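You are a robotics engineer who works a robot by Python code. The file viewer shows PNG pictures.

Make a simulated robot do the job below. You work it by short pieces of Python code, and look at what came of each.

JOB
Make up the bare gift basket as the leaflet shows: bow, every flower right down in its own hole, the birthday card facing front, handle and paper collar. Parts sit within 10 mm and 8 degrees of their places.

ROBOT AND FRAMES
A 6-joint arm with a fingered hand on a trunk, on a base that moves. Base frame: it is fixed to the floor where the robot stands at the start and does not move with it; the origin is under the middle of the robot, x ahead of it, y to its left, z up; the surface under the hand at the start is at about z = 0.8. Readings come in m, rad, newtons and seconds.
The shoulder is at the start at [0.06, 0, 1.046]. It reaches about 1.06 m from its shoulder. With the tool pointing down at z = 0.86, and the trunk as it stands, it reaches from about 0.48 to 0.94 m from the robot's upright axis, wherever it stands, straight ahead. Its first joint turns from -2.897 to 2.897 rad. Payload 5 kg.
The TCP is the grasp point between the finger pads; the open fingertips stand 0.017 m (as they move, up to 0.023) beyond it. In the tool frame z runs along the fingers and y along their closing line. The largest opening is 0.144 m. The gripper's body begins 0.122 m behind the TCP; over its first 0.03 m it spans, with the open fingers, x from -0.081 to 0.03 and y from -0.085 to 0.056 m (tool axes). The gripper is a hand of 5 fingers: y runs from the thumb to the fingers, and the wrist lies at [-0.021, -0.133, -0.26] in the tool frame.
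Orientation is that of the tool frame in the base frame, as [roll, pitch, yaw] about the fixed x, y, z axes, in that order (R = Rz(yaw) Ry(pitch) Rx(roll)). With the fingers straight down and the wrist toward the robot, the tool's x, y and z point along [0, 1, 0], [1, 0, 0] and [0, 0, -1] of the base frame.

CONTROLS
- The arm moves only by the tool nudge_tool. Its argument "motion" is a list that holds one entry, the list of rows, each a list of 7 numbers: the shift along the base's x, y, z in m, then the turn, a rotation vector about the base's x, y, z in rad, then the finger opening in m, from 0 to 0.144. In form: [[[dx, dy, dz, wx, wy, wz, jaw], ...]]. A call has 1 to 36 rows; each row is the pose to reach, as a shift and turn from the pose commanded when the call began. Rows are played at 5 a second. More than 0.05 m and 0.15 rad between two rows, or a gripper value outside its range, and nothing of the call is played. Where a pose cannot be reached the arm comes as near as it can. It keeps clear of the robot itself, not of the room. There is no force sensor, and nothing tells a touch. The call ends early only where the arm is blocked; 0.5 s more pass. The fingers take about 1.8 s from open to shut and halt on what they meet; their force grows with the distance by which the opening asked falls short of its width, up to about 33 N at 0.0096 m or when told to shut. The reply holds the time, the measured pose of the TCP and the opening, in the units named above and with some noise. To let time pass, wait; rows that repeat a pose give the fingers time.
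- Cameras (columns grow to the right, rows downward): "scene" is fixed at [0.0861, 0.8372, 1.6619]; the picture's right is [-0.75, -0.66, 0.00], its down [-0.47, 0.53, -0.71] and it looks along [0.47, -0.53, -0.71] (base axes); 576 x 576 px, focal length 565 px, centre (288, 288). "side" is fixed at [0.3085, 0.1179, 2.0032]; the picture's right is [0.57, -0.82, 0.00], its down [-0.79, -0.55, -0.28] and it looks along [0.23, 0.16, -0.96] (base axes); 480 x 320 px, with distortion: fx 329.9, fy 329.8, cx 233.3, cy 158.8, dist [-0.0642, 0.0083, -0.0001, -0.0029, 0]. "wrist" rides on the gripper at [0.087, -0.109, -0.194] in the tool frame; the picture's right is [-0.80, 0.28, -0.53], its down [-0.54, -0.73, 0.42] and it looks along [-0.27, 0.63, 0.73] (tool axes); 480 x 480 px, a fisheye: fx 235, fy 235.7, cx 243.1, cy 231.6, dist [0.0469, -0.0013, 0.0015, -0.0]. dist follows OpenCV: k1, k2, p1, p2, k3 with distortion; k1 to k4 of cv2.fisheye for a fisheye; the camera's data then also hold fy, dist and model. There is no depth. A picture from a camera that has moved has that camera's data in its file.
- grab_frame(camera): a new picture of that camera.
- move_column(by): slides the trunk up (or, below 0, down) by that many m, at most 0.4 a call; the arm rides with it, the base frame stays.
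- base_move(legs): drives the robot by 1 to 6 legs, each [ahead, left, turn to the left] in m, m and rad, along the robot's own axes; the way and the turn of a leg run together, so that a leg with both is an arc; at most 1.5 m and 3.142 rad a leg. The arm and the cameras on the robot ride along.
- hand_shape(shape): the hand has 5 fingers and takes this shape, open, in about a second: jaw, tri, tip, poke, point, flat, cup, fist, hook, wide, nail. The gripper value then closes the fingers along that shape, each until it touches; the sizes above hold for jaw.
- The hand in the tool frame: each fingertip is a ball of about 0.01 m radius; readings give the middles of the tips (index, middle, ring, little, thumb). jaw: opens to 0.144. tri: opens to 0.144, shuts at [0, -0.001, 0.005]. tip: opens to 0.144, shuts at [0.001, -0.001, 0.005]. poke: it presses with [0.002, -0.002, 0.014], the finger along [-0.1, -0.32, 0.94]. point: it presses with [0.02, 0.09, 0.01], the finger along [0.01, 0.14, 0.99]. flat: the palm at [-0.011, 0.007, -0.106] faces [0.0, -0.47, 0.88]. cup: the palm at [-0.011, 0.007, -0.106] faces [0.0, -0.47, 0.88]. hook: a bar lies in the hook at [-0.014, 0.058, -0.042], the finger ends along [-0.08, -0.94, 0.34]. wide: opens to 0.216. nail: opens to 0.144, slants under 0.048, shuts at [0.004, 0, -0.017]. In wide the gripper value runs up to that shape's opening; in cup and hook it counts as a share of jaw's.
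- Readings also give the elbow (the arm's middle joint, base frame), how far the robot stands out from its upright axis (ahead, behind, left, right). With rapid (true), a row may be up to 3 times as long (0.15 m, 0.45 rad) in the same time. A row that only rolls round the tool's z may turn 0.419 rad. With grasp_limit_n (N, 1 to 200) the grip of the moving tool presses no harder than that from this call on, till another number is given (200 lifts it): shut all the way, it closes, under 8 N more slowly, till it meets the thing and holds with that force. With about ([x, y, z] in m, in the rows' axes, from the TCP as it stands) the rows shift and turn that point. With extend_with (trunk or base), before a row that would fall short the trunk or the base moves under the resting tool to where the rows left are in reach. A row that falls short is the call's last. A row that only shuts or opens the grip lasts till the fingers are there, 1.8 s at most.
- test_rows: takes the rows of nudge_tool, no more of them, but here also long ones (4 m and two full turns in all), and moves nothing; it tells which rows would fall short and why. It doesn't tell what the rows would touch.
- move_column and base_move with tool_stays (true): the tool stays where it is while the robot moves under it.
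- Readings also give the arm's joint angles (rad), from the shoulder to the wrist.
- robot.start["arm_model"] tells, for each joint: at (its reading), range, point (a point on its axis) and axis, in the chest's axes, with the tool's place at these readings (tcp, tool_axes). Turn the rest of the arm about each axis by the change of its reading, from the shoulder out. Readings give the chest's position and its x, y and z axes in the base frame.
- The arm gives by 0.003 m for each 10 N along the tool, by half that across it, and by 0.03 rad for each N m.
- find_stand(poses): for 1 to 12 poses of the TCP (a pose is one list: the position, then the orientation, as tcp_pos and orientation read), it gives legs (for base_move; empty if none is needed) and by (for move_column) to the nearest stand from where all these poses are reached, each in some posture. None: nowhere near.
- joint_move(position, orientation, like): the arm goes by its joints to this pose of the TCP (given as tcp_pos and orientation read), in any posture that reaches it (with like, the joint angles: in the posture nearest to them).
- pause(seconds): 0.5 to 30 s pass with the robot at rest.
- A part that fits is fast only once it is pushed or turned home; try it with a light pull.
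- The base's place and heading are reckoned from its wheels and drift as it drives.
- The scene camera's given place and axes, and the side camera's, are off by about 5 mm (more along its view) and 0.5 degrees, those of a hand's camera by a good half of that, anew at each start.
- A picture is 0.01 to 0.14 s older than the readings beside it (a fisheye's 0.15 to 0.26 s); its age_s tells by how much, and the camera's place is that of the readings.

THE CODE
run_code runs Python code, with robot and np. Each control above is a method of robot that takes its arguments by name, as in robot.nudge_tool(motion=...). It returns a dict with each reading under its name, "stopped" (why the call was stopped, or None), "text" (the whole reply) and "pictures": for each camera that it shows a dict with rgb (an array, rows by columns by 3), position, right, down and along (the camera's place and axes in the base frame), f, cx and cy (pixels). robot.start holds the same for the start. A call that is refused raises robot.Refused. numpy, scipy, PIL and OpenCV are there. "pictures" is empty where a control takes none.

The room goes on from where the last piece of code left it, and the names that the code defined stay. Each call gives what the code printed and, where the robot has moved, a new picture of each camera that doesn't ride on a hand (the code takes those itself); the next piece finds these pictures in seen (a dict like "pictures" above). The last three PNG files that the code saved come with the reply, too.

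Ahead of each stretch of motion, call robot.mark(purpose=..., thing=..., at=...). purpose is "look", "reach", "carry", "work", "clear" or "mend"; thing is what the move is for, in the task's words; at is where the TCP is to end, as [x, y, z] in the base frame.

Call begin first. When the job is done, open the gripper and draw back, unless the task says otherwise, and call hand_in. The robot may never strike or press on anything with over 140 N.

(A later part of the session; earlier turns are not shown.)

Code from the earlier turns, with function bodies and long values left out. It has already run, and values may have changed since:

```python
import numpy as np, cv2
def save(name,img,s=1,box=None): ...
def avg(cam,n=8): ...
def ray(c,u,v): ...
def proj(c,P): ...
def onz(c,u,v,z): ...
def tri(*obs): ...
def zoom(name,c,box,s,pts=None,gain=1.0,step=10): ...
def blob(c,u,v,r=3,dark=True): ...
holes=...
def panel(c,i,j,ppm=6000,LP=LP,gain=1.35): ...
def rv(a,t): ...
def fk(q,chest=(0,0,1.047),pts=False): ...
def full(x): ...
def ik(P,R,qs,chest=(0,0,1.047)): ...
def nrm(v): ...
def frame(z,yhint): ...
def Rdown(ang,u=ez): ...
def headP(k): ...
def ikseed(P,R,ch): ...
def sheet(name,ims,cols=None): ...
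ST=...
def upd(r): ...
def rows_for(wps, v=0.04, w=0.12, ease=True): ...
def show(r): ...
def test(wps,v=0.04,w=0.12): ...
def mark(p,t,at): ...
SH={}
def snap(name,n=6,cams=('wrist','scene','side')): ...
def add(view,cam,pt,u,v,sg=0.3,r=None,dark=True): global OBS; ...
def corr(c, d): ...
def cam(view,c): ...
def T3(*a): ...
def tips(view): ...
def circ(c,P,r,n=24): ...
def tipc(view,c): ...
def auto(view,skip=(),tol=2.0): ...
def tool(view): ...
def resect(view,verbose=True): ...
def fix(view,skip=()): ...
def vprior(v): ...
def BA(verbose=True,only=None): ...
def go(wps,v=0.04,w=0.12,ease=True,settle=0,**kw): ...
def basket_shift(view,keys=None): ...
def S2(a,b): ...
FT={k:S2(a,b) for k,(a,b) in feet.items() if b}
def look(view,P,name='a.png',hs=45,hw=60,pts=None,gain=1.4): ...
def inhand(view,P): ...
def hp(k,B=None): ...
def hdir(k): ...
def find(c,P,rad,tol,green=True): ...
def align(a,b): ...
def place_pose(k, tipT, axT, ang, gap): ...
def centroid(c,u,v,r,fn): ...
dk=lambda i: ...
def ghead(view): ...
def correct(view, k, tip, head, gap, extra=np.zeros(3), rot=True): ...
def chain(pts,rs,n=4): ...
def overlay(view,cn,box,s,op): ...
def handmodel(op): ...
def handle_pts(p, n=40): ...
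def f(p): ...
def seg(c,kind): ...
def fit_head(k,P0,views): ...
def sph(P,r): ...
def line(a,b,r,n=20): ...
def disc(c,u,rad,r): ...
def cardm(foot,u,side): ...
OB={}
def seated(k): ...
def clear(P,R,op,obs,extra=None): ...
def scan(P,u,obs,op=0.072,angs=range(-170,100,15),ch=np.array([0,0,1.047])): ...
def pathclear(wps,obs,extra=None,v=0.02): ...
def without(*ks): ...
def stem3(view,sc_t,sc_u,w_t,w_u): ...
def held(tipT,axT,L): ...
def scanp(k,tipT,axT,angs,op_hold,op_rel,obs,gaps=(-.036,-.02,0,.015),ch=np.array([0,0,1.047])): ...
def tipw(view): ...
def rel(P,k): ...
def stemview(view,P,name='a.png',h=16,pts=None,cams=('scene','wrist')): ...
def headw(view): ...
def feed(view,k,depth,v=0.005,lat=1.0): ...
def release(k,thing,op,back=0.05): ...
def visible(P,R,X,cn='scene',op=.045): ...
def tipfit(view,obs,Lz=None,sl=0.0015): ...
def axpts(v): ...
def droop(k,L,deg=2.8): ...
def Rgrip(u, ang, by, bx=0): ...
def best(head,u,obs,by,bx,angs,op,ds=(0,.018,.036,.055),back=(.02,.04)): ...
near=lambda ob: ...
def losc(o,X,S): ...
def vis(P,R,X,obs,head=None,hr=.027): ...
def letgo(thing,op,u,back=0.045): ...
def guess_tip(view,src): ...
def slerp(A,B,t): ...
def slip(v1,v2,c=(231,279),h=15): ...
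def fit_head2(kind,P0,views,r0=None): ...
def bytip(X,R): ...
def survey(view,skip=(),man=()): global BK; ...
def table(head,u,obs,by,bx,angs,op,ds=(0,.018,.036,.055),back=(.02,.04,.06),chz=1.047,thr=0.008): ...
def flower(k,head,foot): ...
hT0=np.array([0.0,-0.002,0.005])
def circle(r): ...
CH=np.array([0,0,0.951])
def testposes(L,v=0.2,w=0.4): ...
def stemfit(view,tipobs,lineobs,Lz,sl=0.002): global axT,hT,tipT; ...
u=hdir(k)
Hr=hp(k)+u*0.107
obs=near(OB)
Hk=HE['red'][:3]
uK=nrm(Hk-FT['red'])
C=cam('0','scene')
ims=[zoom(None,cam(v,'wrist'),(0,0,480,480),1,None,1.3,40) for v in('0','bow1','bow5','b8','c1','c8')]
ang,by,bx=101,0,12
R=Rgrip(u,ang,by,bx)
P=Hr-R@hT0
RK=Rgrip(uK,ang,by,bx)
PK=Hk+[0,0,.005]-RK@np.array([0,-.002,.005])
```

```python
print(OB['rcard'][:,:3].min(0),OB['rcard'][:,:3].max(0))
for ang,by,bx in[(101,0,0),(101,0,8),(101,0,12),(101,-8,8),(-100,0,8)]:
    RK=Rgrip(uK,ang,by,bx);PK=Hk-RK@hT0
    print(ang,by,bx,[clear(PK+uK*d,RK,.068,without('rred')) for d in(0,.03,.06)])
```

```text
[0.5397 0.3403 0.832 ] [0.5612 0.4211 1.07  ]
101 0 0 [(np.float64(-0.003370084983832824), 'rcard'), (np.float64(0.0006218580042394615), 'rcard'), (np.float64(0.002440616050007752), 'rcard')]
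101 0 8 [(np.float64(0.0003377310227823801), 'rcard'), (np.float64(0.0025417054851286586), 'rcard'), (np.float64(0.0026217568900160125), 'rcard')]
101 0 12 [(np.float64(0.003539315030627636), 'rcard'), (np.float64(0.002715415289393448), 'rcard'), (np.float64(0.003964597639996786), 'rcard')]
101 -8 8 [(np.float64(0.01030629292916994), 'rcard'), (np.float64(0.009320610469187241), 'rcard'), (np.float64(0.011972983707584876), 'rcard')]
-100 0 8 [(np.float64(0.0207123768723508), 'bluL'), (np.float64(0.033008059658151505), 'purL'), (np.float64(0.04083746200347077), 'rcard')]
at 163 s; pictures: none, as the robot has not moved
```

```python
for ang in range(20,160,10):
    RK=Rgrip(uK,ang,0,10);PK=Hk-RK@hT0
    print(ang,['%.0f%s'%(c[0]*1000,c[1]) for c in[clear(PK+uK*d,RK,.068,without('rred')) for d in(0,.03,.06,.1)]],ikseed(PK,RK,CH)[0].round(2))
```

```text
20 ['-8rcard', '-8rcard', '-9rcard', '-2rcard'] [-0.59 -0.07  0.    1.92 -0.31  0.93 -0.1 ]
30 ['-3rcard', '-3rcard', '-3rcard', '1rcard'] [-0.55 -0.06  0.    1.91 -0.18  0.93 -0.37]
40 ['-8rcard', '-11rcard', '-12rcard', '-6rcard'] [-0.52 -0.05  0.    1.89 -0.06  0.96 -0.65]
50 ['-9rcard', '-6rcard', '-2rcard', '1rcard'] [-0.49 -0.02  0.    1.86  0.03  1.02 -0.92]
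60 ['-16rcard', '-10rcard', '-2rcard', '12rcard'] [-0.47  0.01  0.    1.83  0.09  1.1  -1.17]
70 ['-12rcard', '-6rcard', '0rcard', '18rcard'] [-0.46  0.05  0.    1.78  0.12  1.19 -1.4 ]
80 ['-18rcard', '-13rcard', '-9rcard', '21rcard'] [-0.45  0.08  0.    1.74  0.12  1.29 -1.62]
90 ['-10rcard', '-5rcard', '-6rcard', '23rcard'] [-0.44  0.13  0.    1.69  0.1   1.4  -1.82]
100 ['1rcard', '2rcard', '2rcard', '27rcard'] [-0.44  0.17  0.    1.64  0.06  1.51 -2.01]
110 ['9rcard', '7rcard', '10rcard', '34rcard'] [-0.45  0.21  0.    1.58  0.01  1.62 -2.2 ]
120 ['14rcard', '13rcard', '18rcard', '43rcard'] [-0.46  0.25  0.    1.53 -0.06  1.73 -2.39]
130 ['22rcard', '21rcard', '25rcard', '52rcard'] [-0.47  0.29  0.    1.48 -0.13  1.84 -2.57]
140 ['30rcard', '30rcard', '34rcard', '59rcard'] [-0.49  0.32  0.    1.43 -0.22  1.95 -2.76]
150 ['39rcard', '40rcard', '43rcard', '54rcard'] [-0.51  0.35  0.    1.39 -0.31  2.05 -2.95]
at 163 s; pictures: none, as the robot has not moved
```

```python
RK=Rgrip(uK,128,0,10);PK=Hk-RK@hT0
R0=ST['cR'];zt=R0[:,2];c0=ST['cP']
w1=(c0-zt*0.05,None,None)
w2=(c0-zt*0.075+[-.005,0.005,.03],slerp(R0,RK,.2),0.068);w3=(np.array([.43,.27,1.075]),slerp(R0,RK,.8),None);w4=(PK+uK*0.06,RK,None)
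wps=[w1,w2,w3,w4]
j=ST['jaw'];ST['jaw']=0.058
pathclear(wps,without('bluL'));pathclear(wps[1:],{a:OB[a] for a in('rcard','rred')});t=test(wps);ST['jaw']=j
```

```text
min clearance 0.0135 carL at 0 / 28 [0.4563 0.172  0.9748]
min clearance 0.0234 rcard at 25 / 26 [0.4757 0.2965 1.0185]
15 every row is in reach
fingertips at the last pose, as now bent (base frame): [[0.446, 0.309, 1.006], [0.463, 0.326, 1.008], [0.491, 0.327, 1.112], [0.502, 0.339, 1.12], [0.499, 0.273, 1.02]]
at 163 s; pictures: scene, side
```

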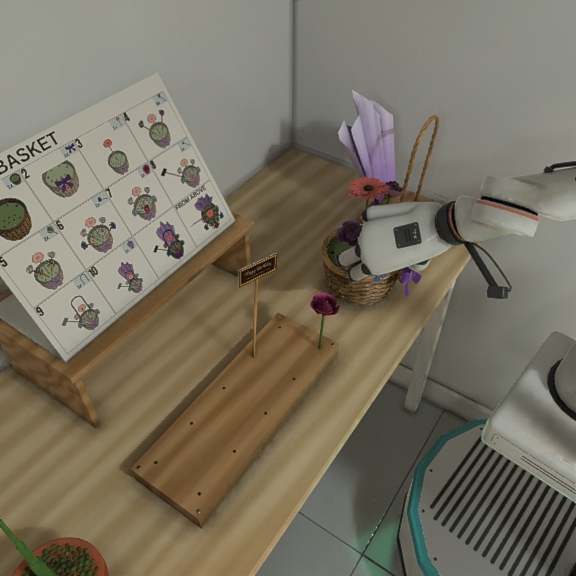

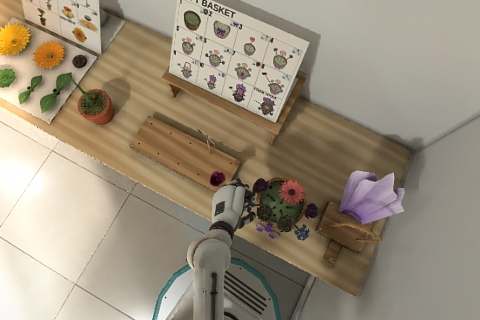

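```python
letgo('second blue flower',0.058,-zt)
mark('clear','second blue flower',w1[0]);go([w1],v=0.025,ease=False)
mark('reach','red flower',PK);go([w2,w3,w4],v=0.035,w=0.13,settle=2)
snap('r1');look('r1',Hk,pts=[Hk])
zoom('b.png',cam('r1','wrist'),(0,0,480,480),2,None,1.3,40)
```

```text
t 164.7 stop None tcp [0.4654 0.1636 0.9594] dP [0.2951 0.0281 0.2102] dR [-2.8856 -3.2546  0.6927] open 0.0585 q [-0.639, -0.483, 0.0, 2.389, -0.867, 0.651, -0.183] ch 0.9517
t 165.6 stop None tcp [0.4423 0.1846 0.9982] dP [-0.6456 -0.276  -0.4246] dR [-4.664  -6.9233  1.3074] open 0.0584 q [-0.75, -0.522, 0.0, 2.32, -0.908, 0.829, -0.206] ch 0.9516
t 169.5 stop None tcp [0.4758 0.296  1.019 ] dP [ 0.1264 -0.4502  0.4777] dR [ 1.2036  1.6633 -4.2608] open 0.0674 q [-0.463, 0.26, 0.0, 1.367, -0.204, 2.002, -2.562] ch 0.9504
at 169 s; pictures: scene, side, a.png, b.png
```

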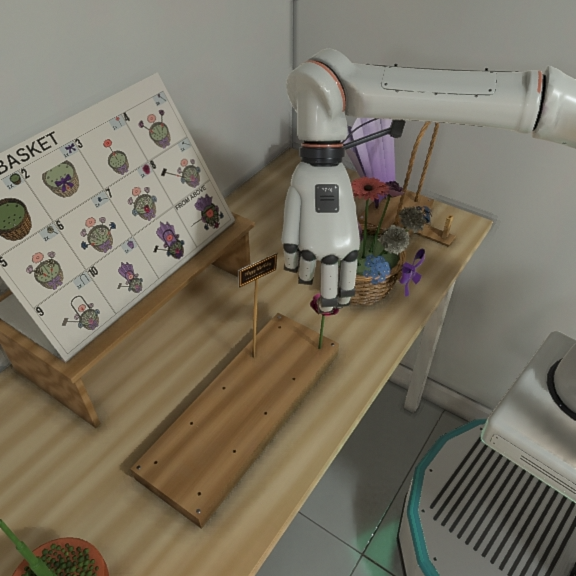

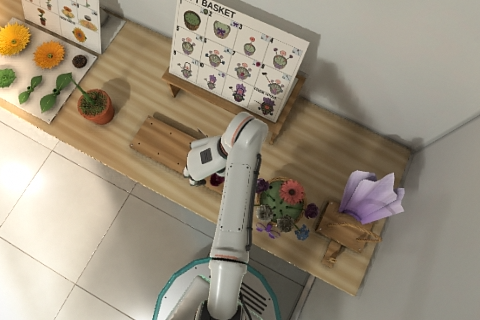

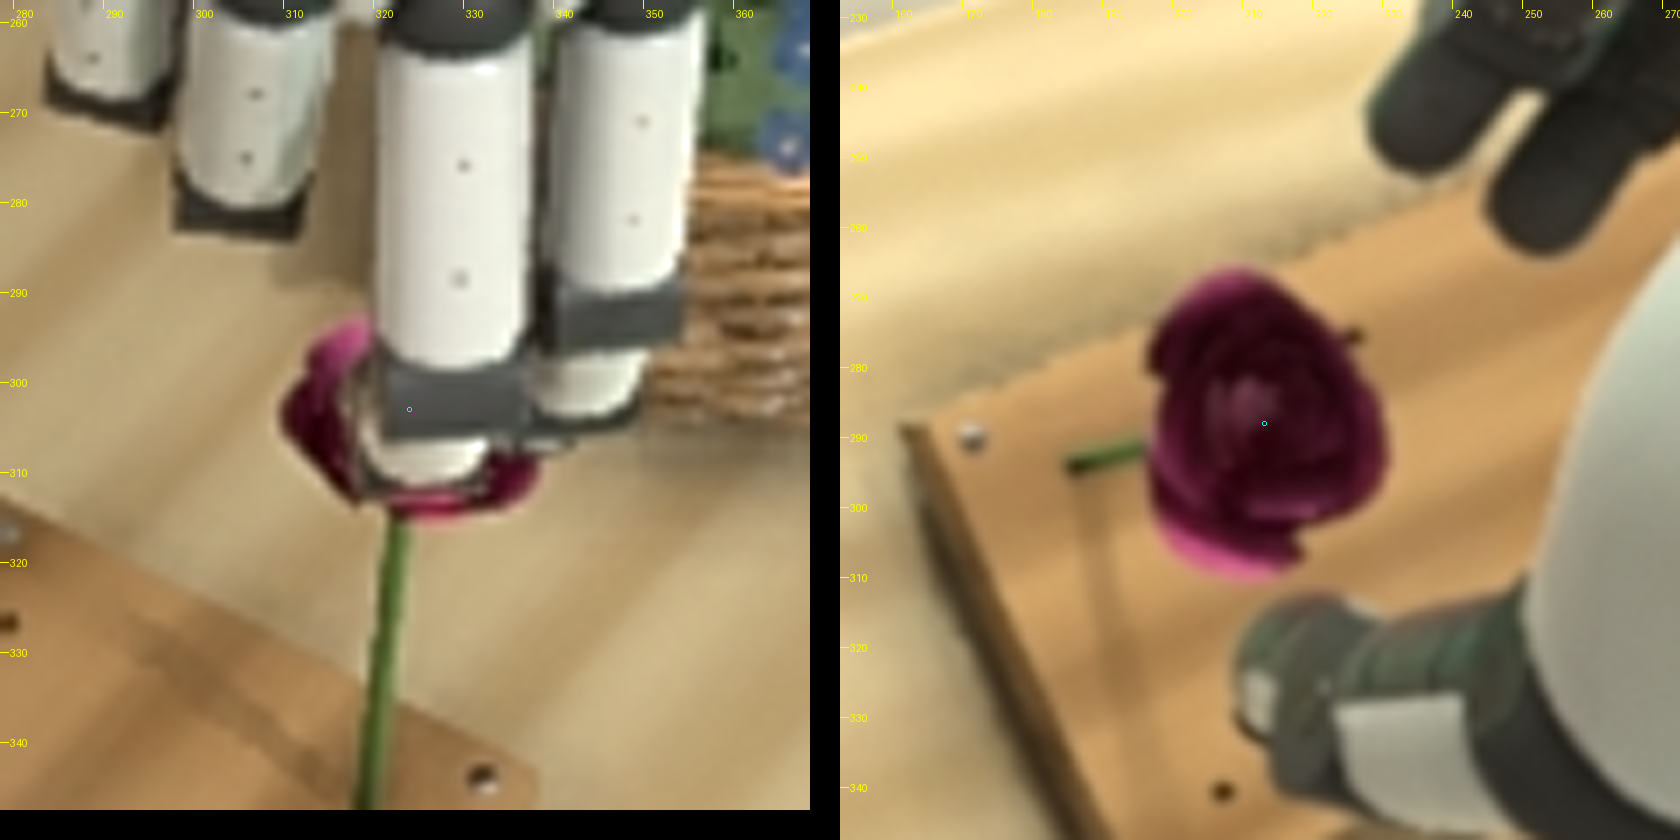

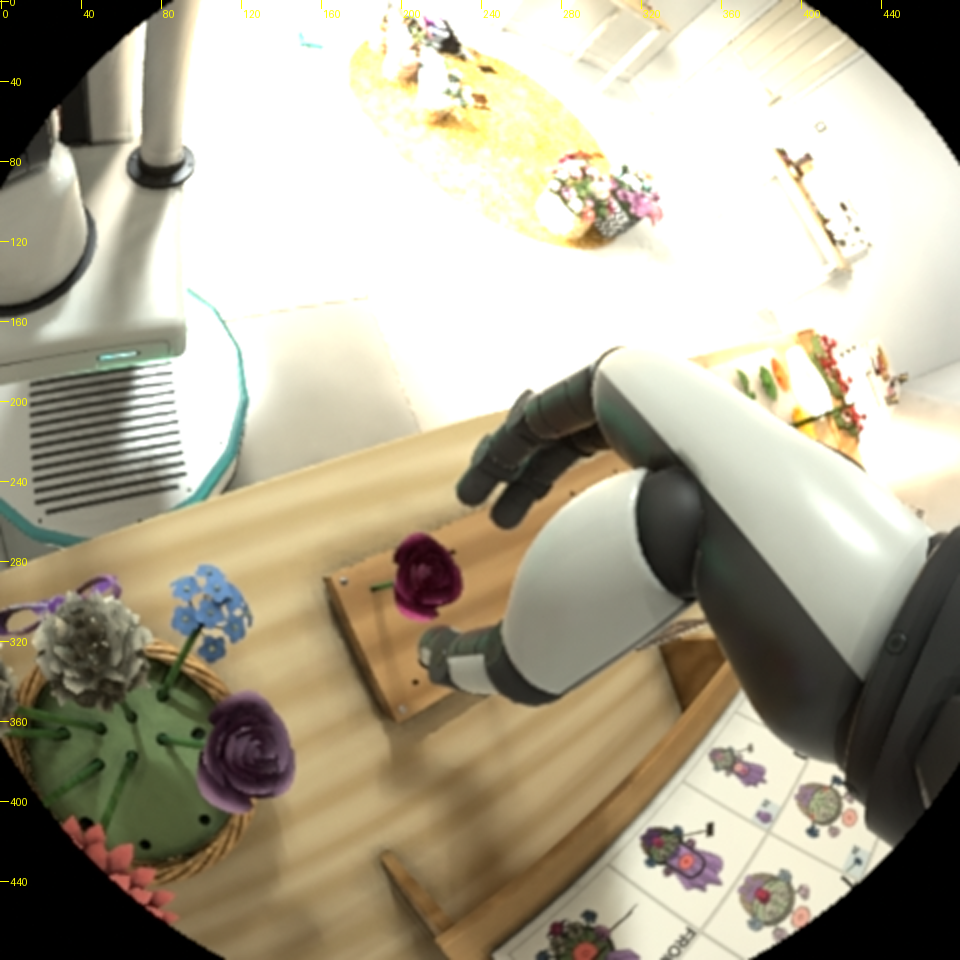

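```python
mark('reach','red flower',PK)
go([(PK,RK,None)],v=0.025,settle=2)
snap('r2')
ims=[zoom(None,cam(v,'wrist'),(190,235,280,325),7,None,1.5,10) for v in('r2','p3','q2')];sheet('a.png',ims)
```

```text
t 170.6 stop None tcp [0.4763 0.2978 0.9591] dP [-0.9977 -0.1081  0.5379] dR [ 1.2036  1.6633 -4.2608] open 0.0674 q [-0.464, 0.269, 0.0, 1.499, -0.115, 1.82, -2.532] ch 0.9504
at 171 s; pictures: scene, side, a.png
```

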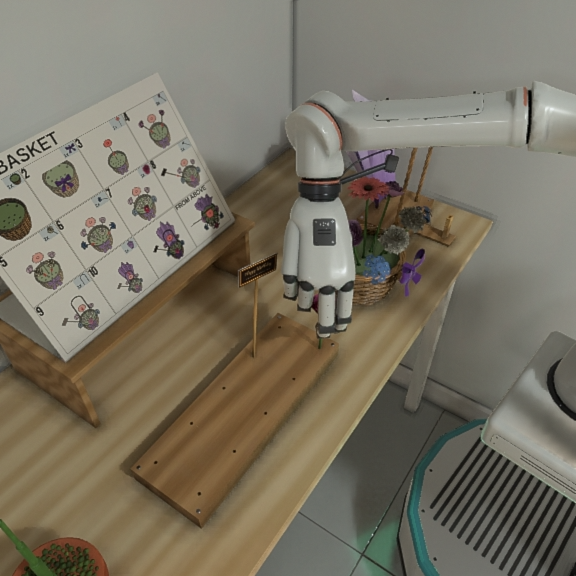

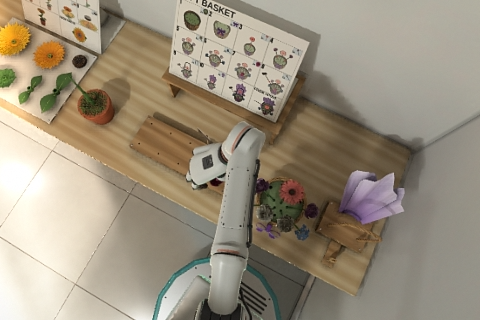

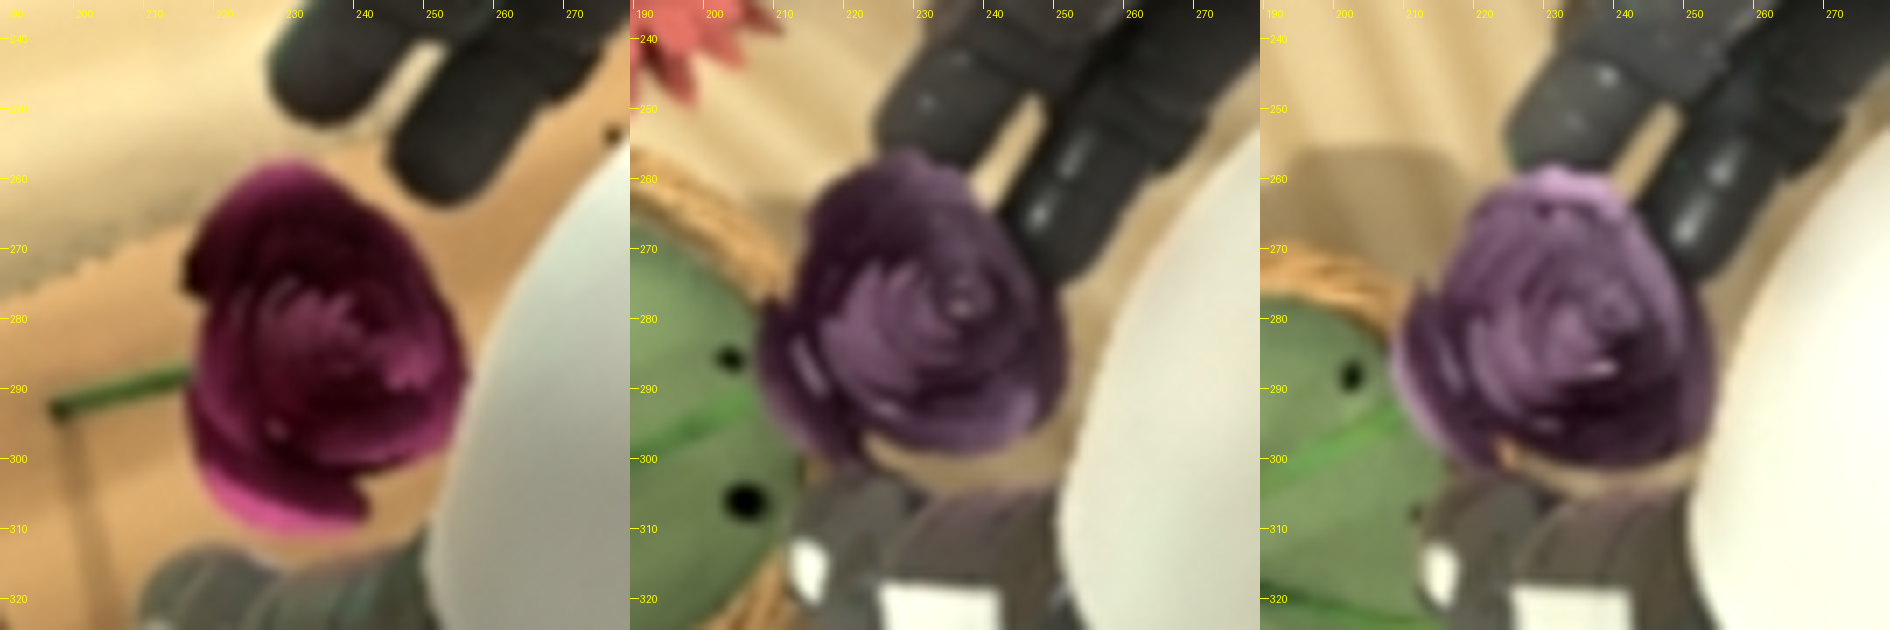

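```python
r=go([(None,None,0.0)],grasp_limit_n=6);circle(r)
snap('r3')
ims=[zoom(None,cam(v,'wrist'),(180,235,280,335),7,None,1.5,10) for v in('r2','r3')];sheet('a.png',ims)
```

```text
t 172.3 stop None tcp [0.4763 0.2981 0.9592] dP [-0.9977  0.1919  0.6379] dR [ 1.9093  2.3709 -4.2246] open 0.0469 q [-0.464, 0.269, 0.0, 1.499, -0.113, 1.82, -2.532] ch 0.9504
grip centre [-0.002  -0.0004] radius 0.0249
at 172 s; pictures: scene, side, a.png
```

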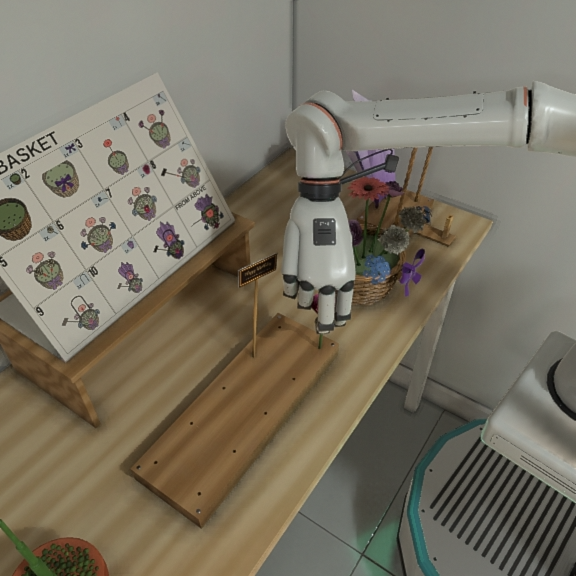

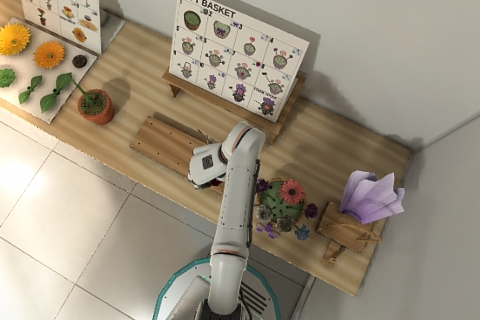

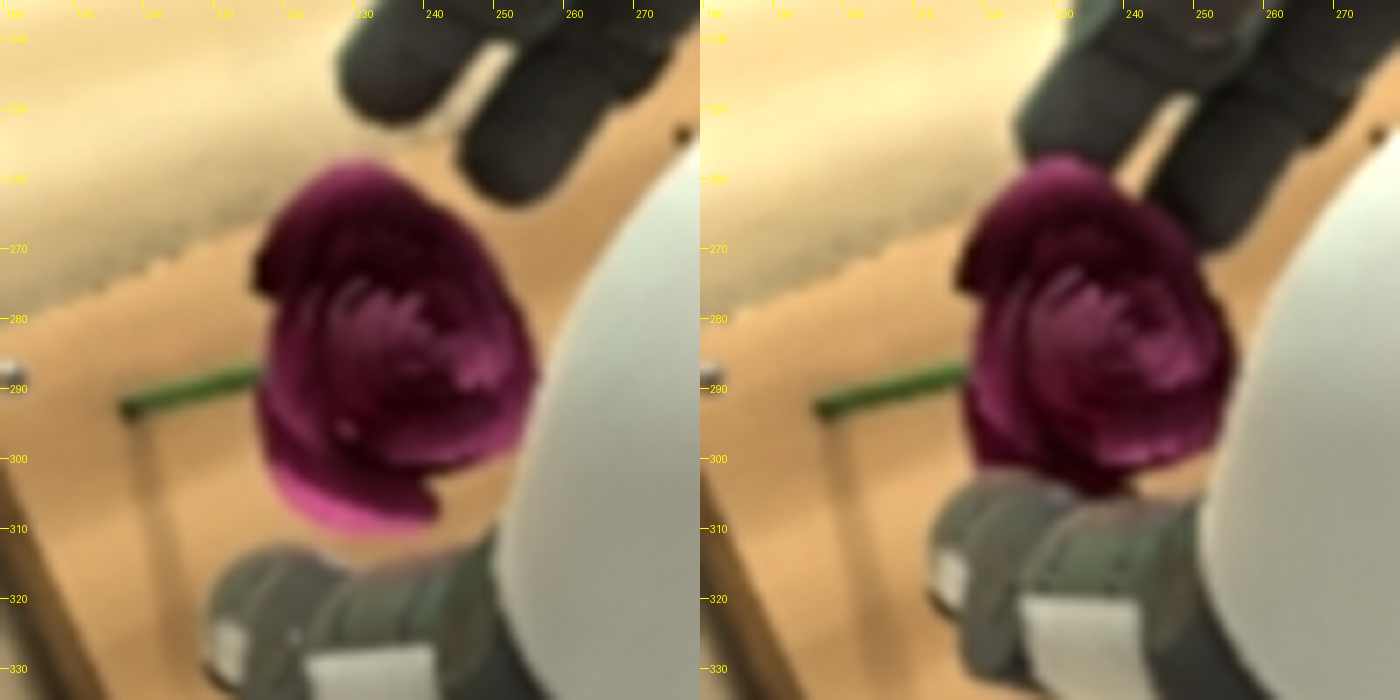

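```python
hT=np.array([-0.001,-0.001,0.004]);tipT=guess_tip('r3','red');axT=nrm(hT-tipT);print(tipT,np.linalg.norm(tipT-hT))
mark('carry','red flower',Hr)
go([(PK+uK*0.045,None,None),(PK+uK*0.045+[-0.008,0,0.055],None,None)],v=0.022,settle=2)
snap('r4');slip('r3','r4',(234,283))
stemview('r4',tipw('r4'),h=24,pts=[tipw('r4')])
```

```text
[-0.0007  0.0234  0.1565] 0.15442522362795716
t 174.4 stop None tcp [0.4678 0.2961 1.0591] dP [-0.2796 -0.7147  0.5677] dR [ 1.2036  1.6633 -4.2608] open 0.047 q [-0.469, 0.251, 0.0, 1.281, -0.269, 2.126, -2.581] ch 0.9504
head slip px [-0.25  0.5 ] 0.92
at 174 s; pictures: scene, side, a.png
```

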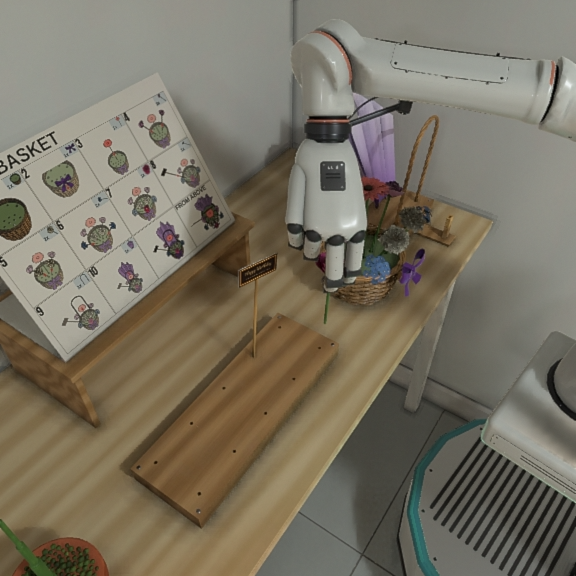

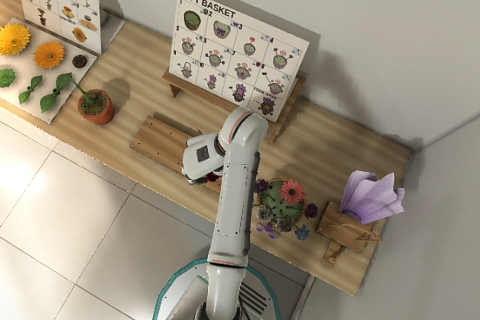

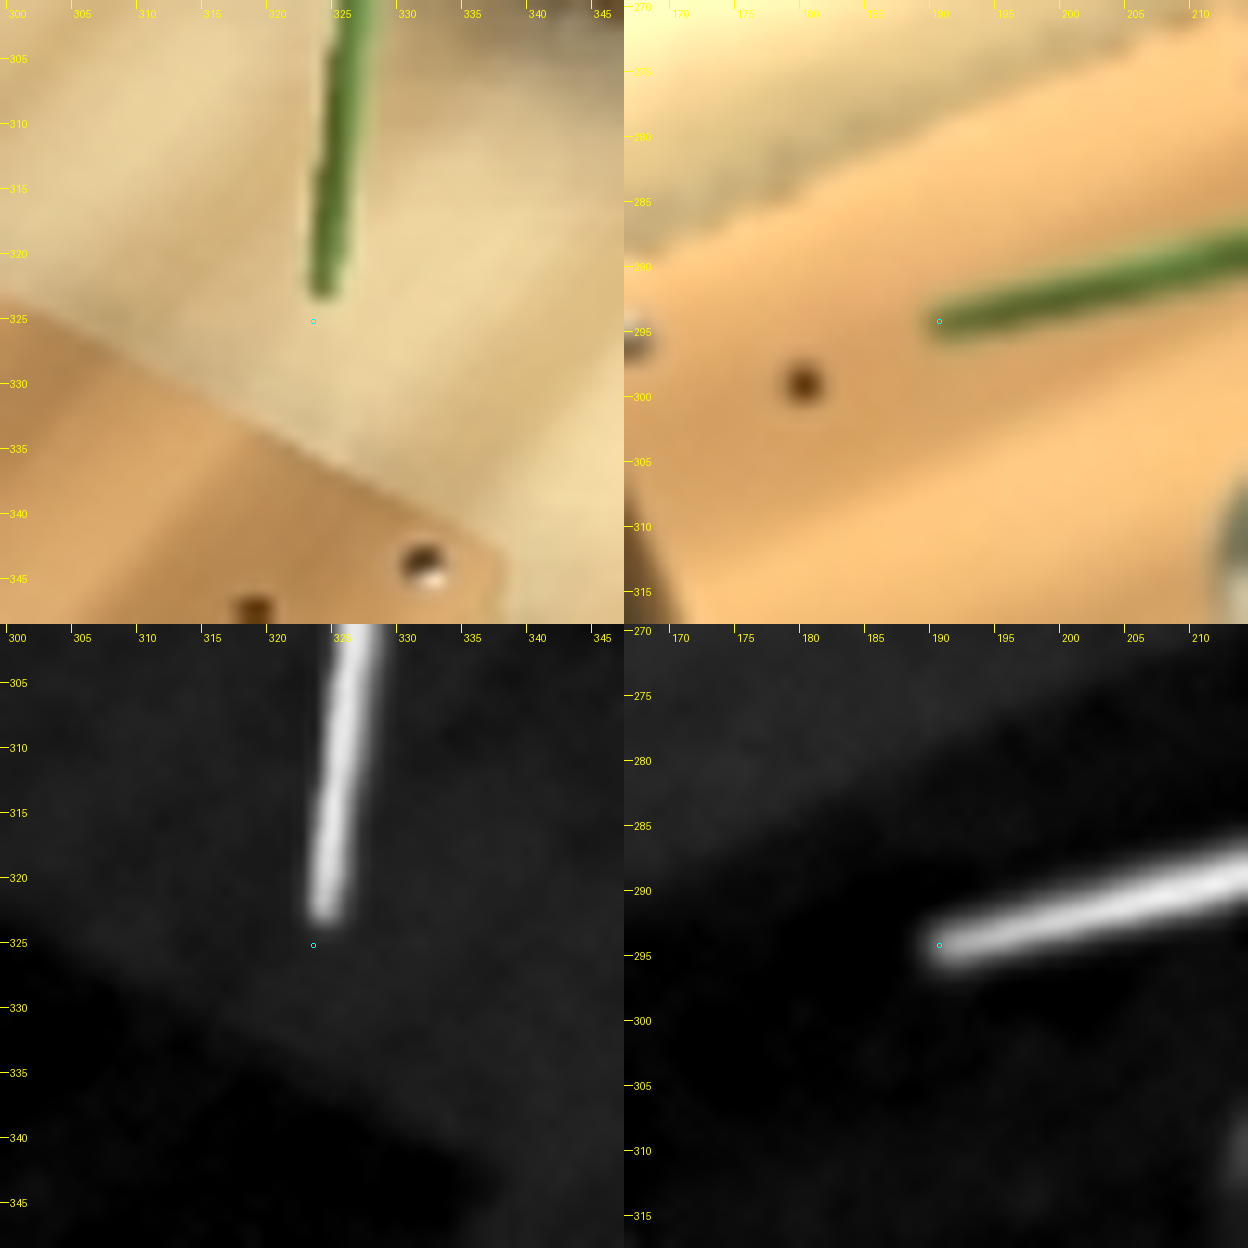

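```python
tipT=tipfit('r4',{'scene':(324.4,322.6),'wrist':(190.6,294.4)},0.152,0.003);axT=nrm(hT-tipT);print(np.linalg.norm(tipT-hT))
OB.pop('rred',None)
P0=ST['P'].copy();R0=ST['R'].copy();ch0=np.array(ST['r']['chest position'])
mark('carry','red flower',P0+[-.12,0,0])
r=robot.base_move(legs=[[-0.12,0,0]]);upd(r);print(r['text'])
```

```text
tip inhand [0.0006 0.0211 0.1516] res [ 0.3  0.3  0.1  0.3 -0.9] gap 23.0 lateral [ -8.6 222.1  12.9] mm
0.14925393614662594
clock: 175.8
tcp_pos: [0.3462, 0.2957, 1.0596]
orientation: [-2.967, 0.036, -2.357]
opening: 0.047
shape: tri
fingertips: [[0.0127, 0.0312, 0.0059], [-0.0116, 0.0331, 0.0048], [-0.036, -0.0068, -0.0933], [-0.052, -0.0073, -0.1002], [0.0004, -0.0352, 0.0044]]
joint angles: [-0.469, 0.25, 0.0, 1.281, -0.269, 2.124, -2.581]
elbow: [0.0479, 0.057, 1.2824]
trunk travel left (down, up): [-0.36, 0.23]
robot x, y, heading: [-0.1215, -0.0037, -0.004]
stands out: [0.597, 0.319, 0.393, 0.319]
chest position: [-0.1205, 0.0007, 0.9506]
chest axes: [[1.0, -0.0001, -0.0013], [0.0001, 1.0, -0.0012], [0.0013, 0.0012, 1.0]]
at 176 s; pictures: scene, side
```

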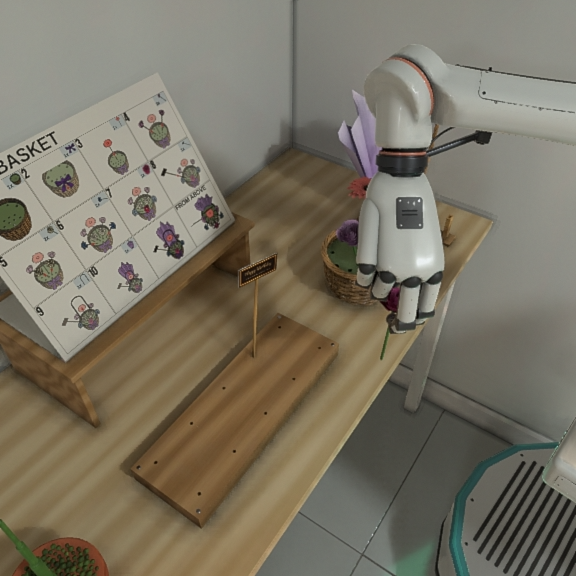

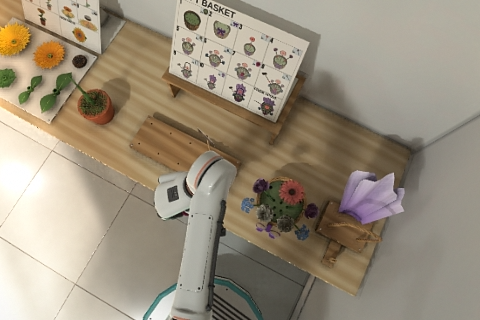

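```python
ch1=np.array(r['chest position']);ST['cP']=ST['cP']+(ST['P']-P0);CH=ch1.copy()
snap('r5');slip('r4','r5',(234,283))
stemview('r5',tipw('r5'),h=24,pts=[tipw('r5')])
ims=[zoom(None,cam(v,'wrist'),(0,270,240,480),4,[hp(a) for a in holes]+[FT[a] for a in FT],1.5,20) for v in('r4','r5')];sheet('b.png',ims)
```

```text
head slip px [0.25 0.  ] 0.97
at 176 s; pictures: a.png, b.png
```

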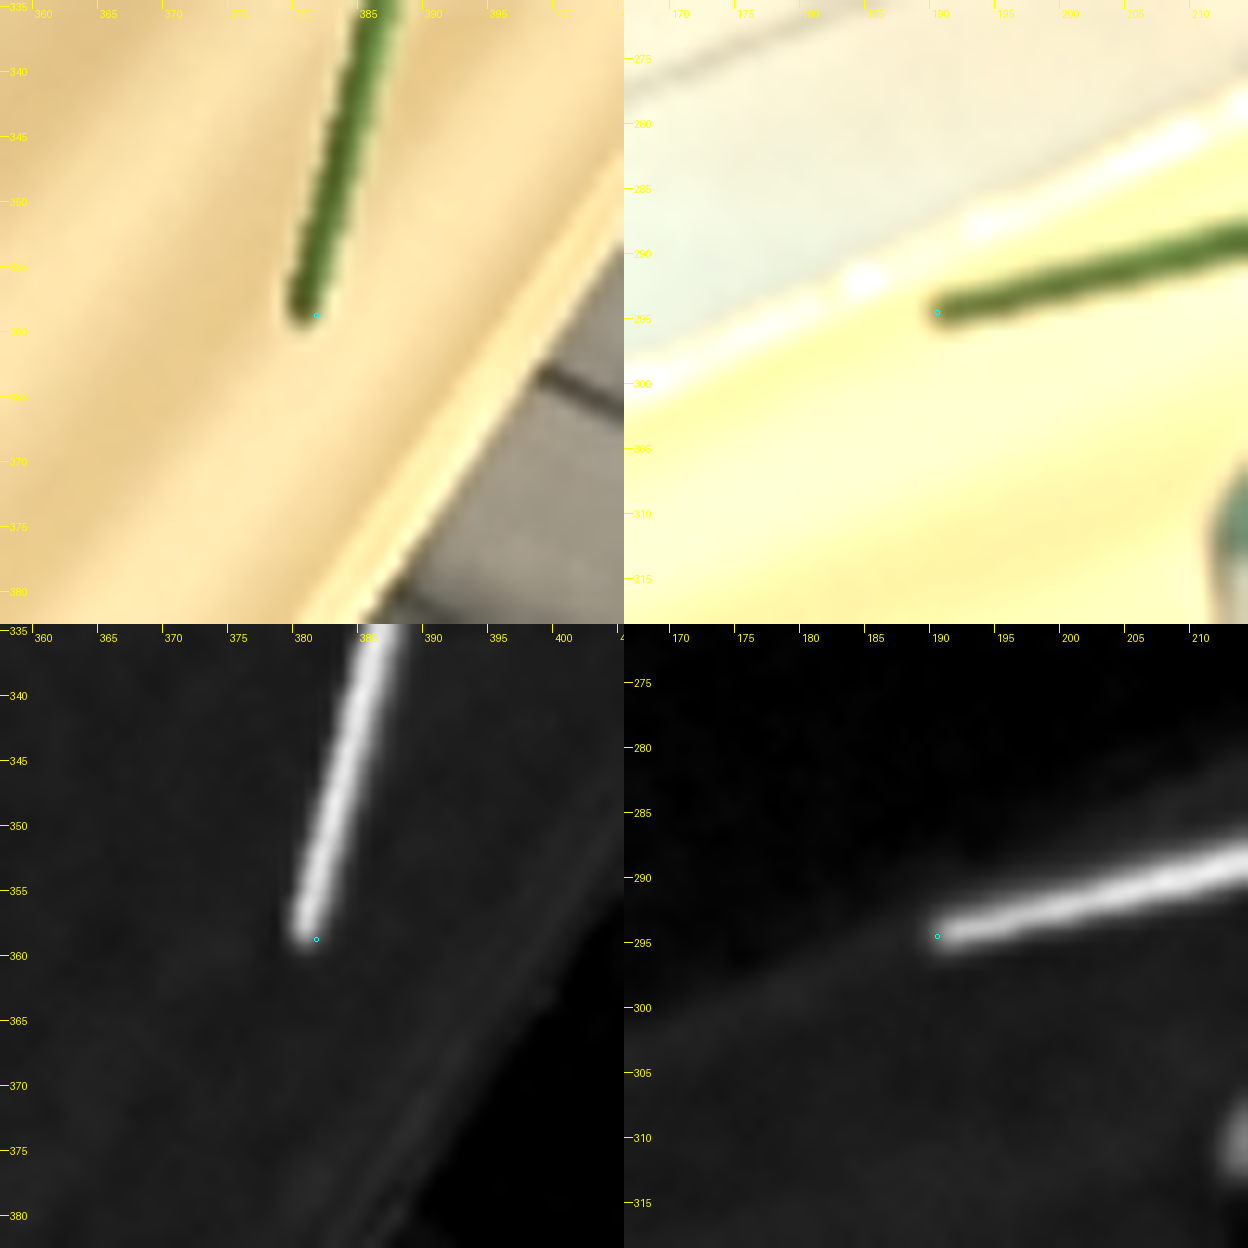

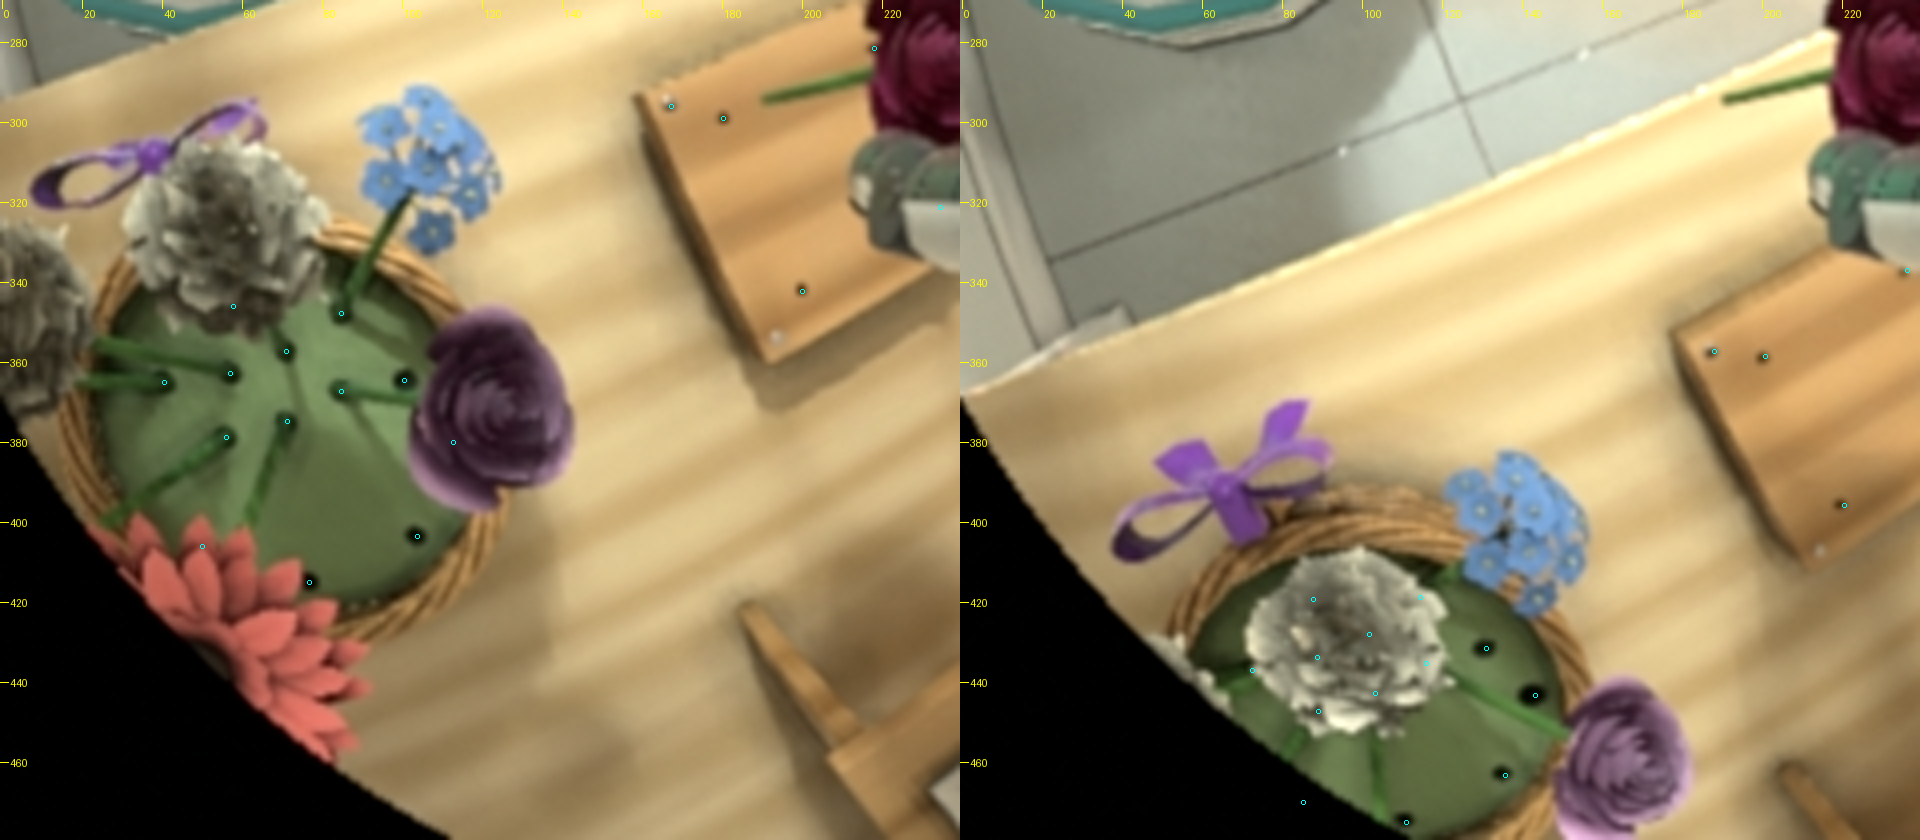

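```python
k='red';u=hdir(k)
scanp(k,tipT,axT,(96,98,100,102,104,106),0.047,0.06,near(OB),gaps=(-.045,-.02,0,.018),ch=CH)
Ph,Rh=place_pose(k,tipT,axT,101,0.022);R0=ST['cR']
wps=[(np.array([.325,.18,1.09]),slerp(R0,Rh,.5),None),(Ph+u*0.055,Rh,None),(Ph,Rh,None)]
pathclear(wps,OB,held(tipT,axT,.14));pathclear(wps,without('rim'),held(tipT,axT,.14));t=test(wps,v=0.03,w=0.08)
t=testposes([(Ph,Rh,None),(Ph-u*.07,Rh,None)])
```

```text
96 5.8 carL | 6.9 carL | ik 0
98 7.0 carL | 8.4 carL | ik 0
100 8.2 carL | 9.8 carL | ik 0
102 7.6 carR | 8.9 carR | ik 0
104 6.4 carR | 7.6 carR | ik 0
106 5.3 carR | 6.4 carR | ik 0
min clearance 0.0104 rim at 15 / 16 [0.3895 0.0649 1.0126]
min clearance 0.0134 bow at 13 / 16 [0.3653 0.0622 1.0436]
13 every row is in reach
fingertips at the last pose, as now bent (base frame): [[0.378, 0.09, 0.992], [0.395, 0.099, 1.008], [0.356, 0.074, 1.106], [0.363, 0.079, 1.121], [0.398, 0.031, 1.017]]
3 every row is in reach [ 0.09 -0.21  0.    2.13  0.48  1.08 -2.84]
at 176 s; pictures: scene, side
```

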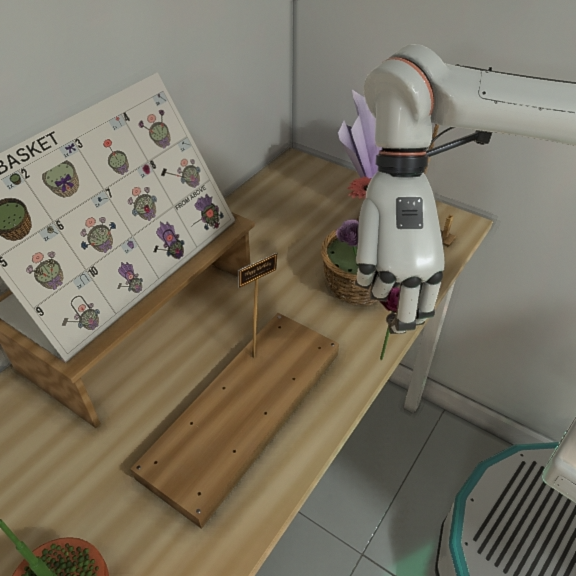

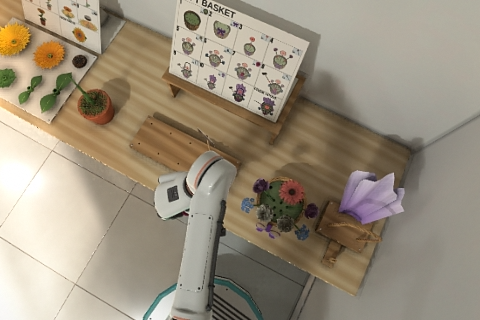

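```python
wps=[(np.array([.32,.18,1.10]),slerp(R0,Rh,.5),None),(Ph+u*0.06+[0,0,.012],Rh,None),(Ph+u*0.02+[0,0,.004],Rh,None),(Ph,Rh,None)]
for a in('bow','bluL','carL','carR'): pathclear(wps,{a:OB[a]},held(tipT,axT,.14))
mark('carry','red flower',Ph-u*0.067)
go(wps,v=0.025,w=0.08,settle=2)
snap('r6');slip('r5','r6',(234,283));survey('r6',skip=(k,))
stemview('r6',tipw('r6'),h=18,pts=[tipw('r6'),hp(k)],cams=('scene','wrist','side'))
```

```text
min clearance 0.0135 bow at 16 / 17 [0.3895 0.0649 1.0126]
min clearance 0.0343 bluL at 9 / 17 [0.3361 0.1213 1.0861]
min clearance 0.0224 carL at 11 / 17 [0.3459 0.0857 1.0777]
min clearance 0.0252 carR at 16 / 17 [0.3895 0.0649 1.0126]
t 179.6 stop None tcp [0.3889 0.0643 1.0119] dP [-0.596  -0.6204 -0.7195] dR [ 2.0234  3.2067 -1.0238] open 0.0462 q [0.122, -0.358, 0.0, 2.129, 0.365, 1.243, -2.786] ch 0.9509
head slip px [-0.25  1.25] 0.61
survey r6 {'wrist': [], 'scene': ['colL'], 'side': []} VD [0. 0. 0. 0. 0. 0.] basket mm [0.2 0.1] deg -0.5 rms px 0.01
at 180 s; pictures: scene, side, a.png
```

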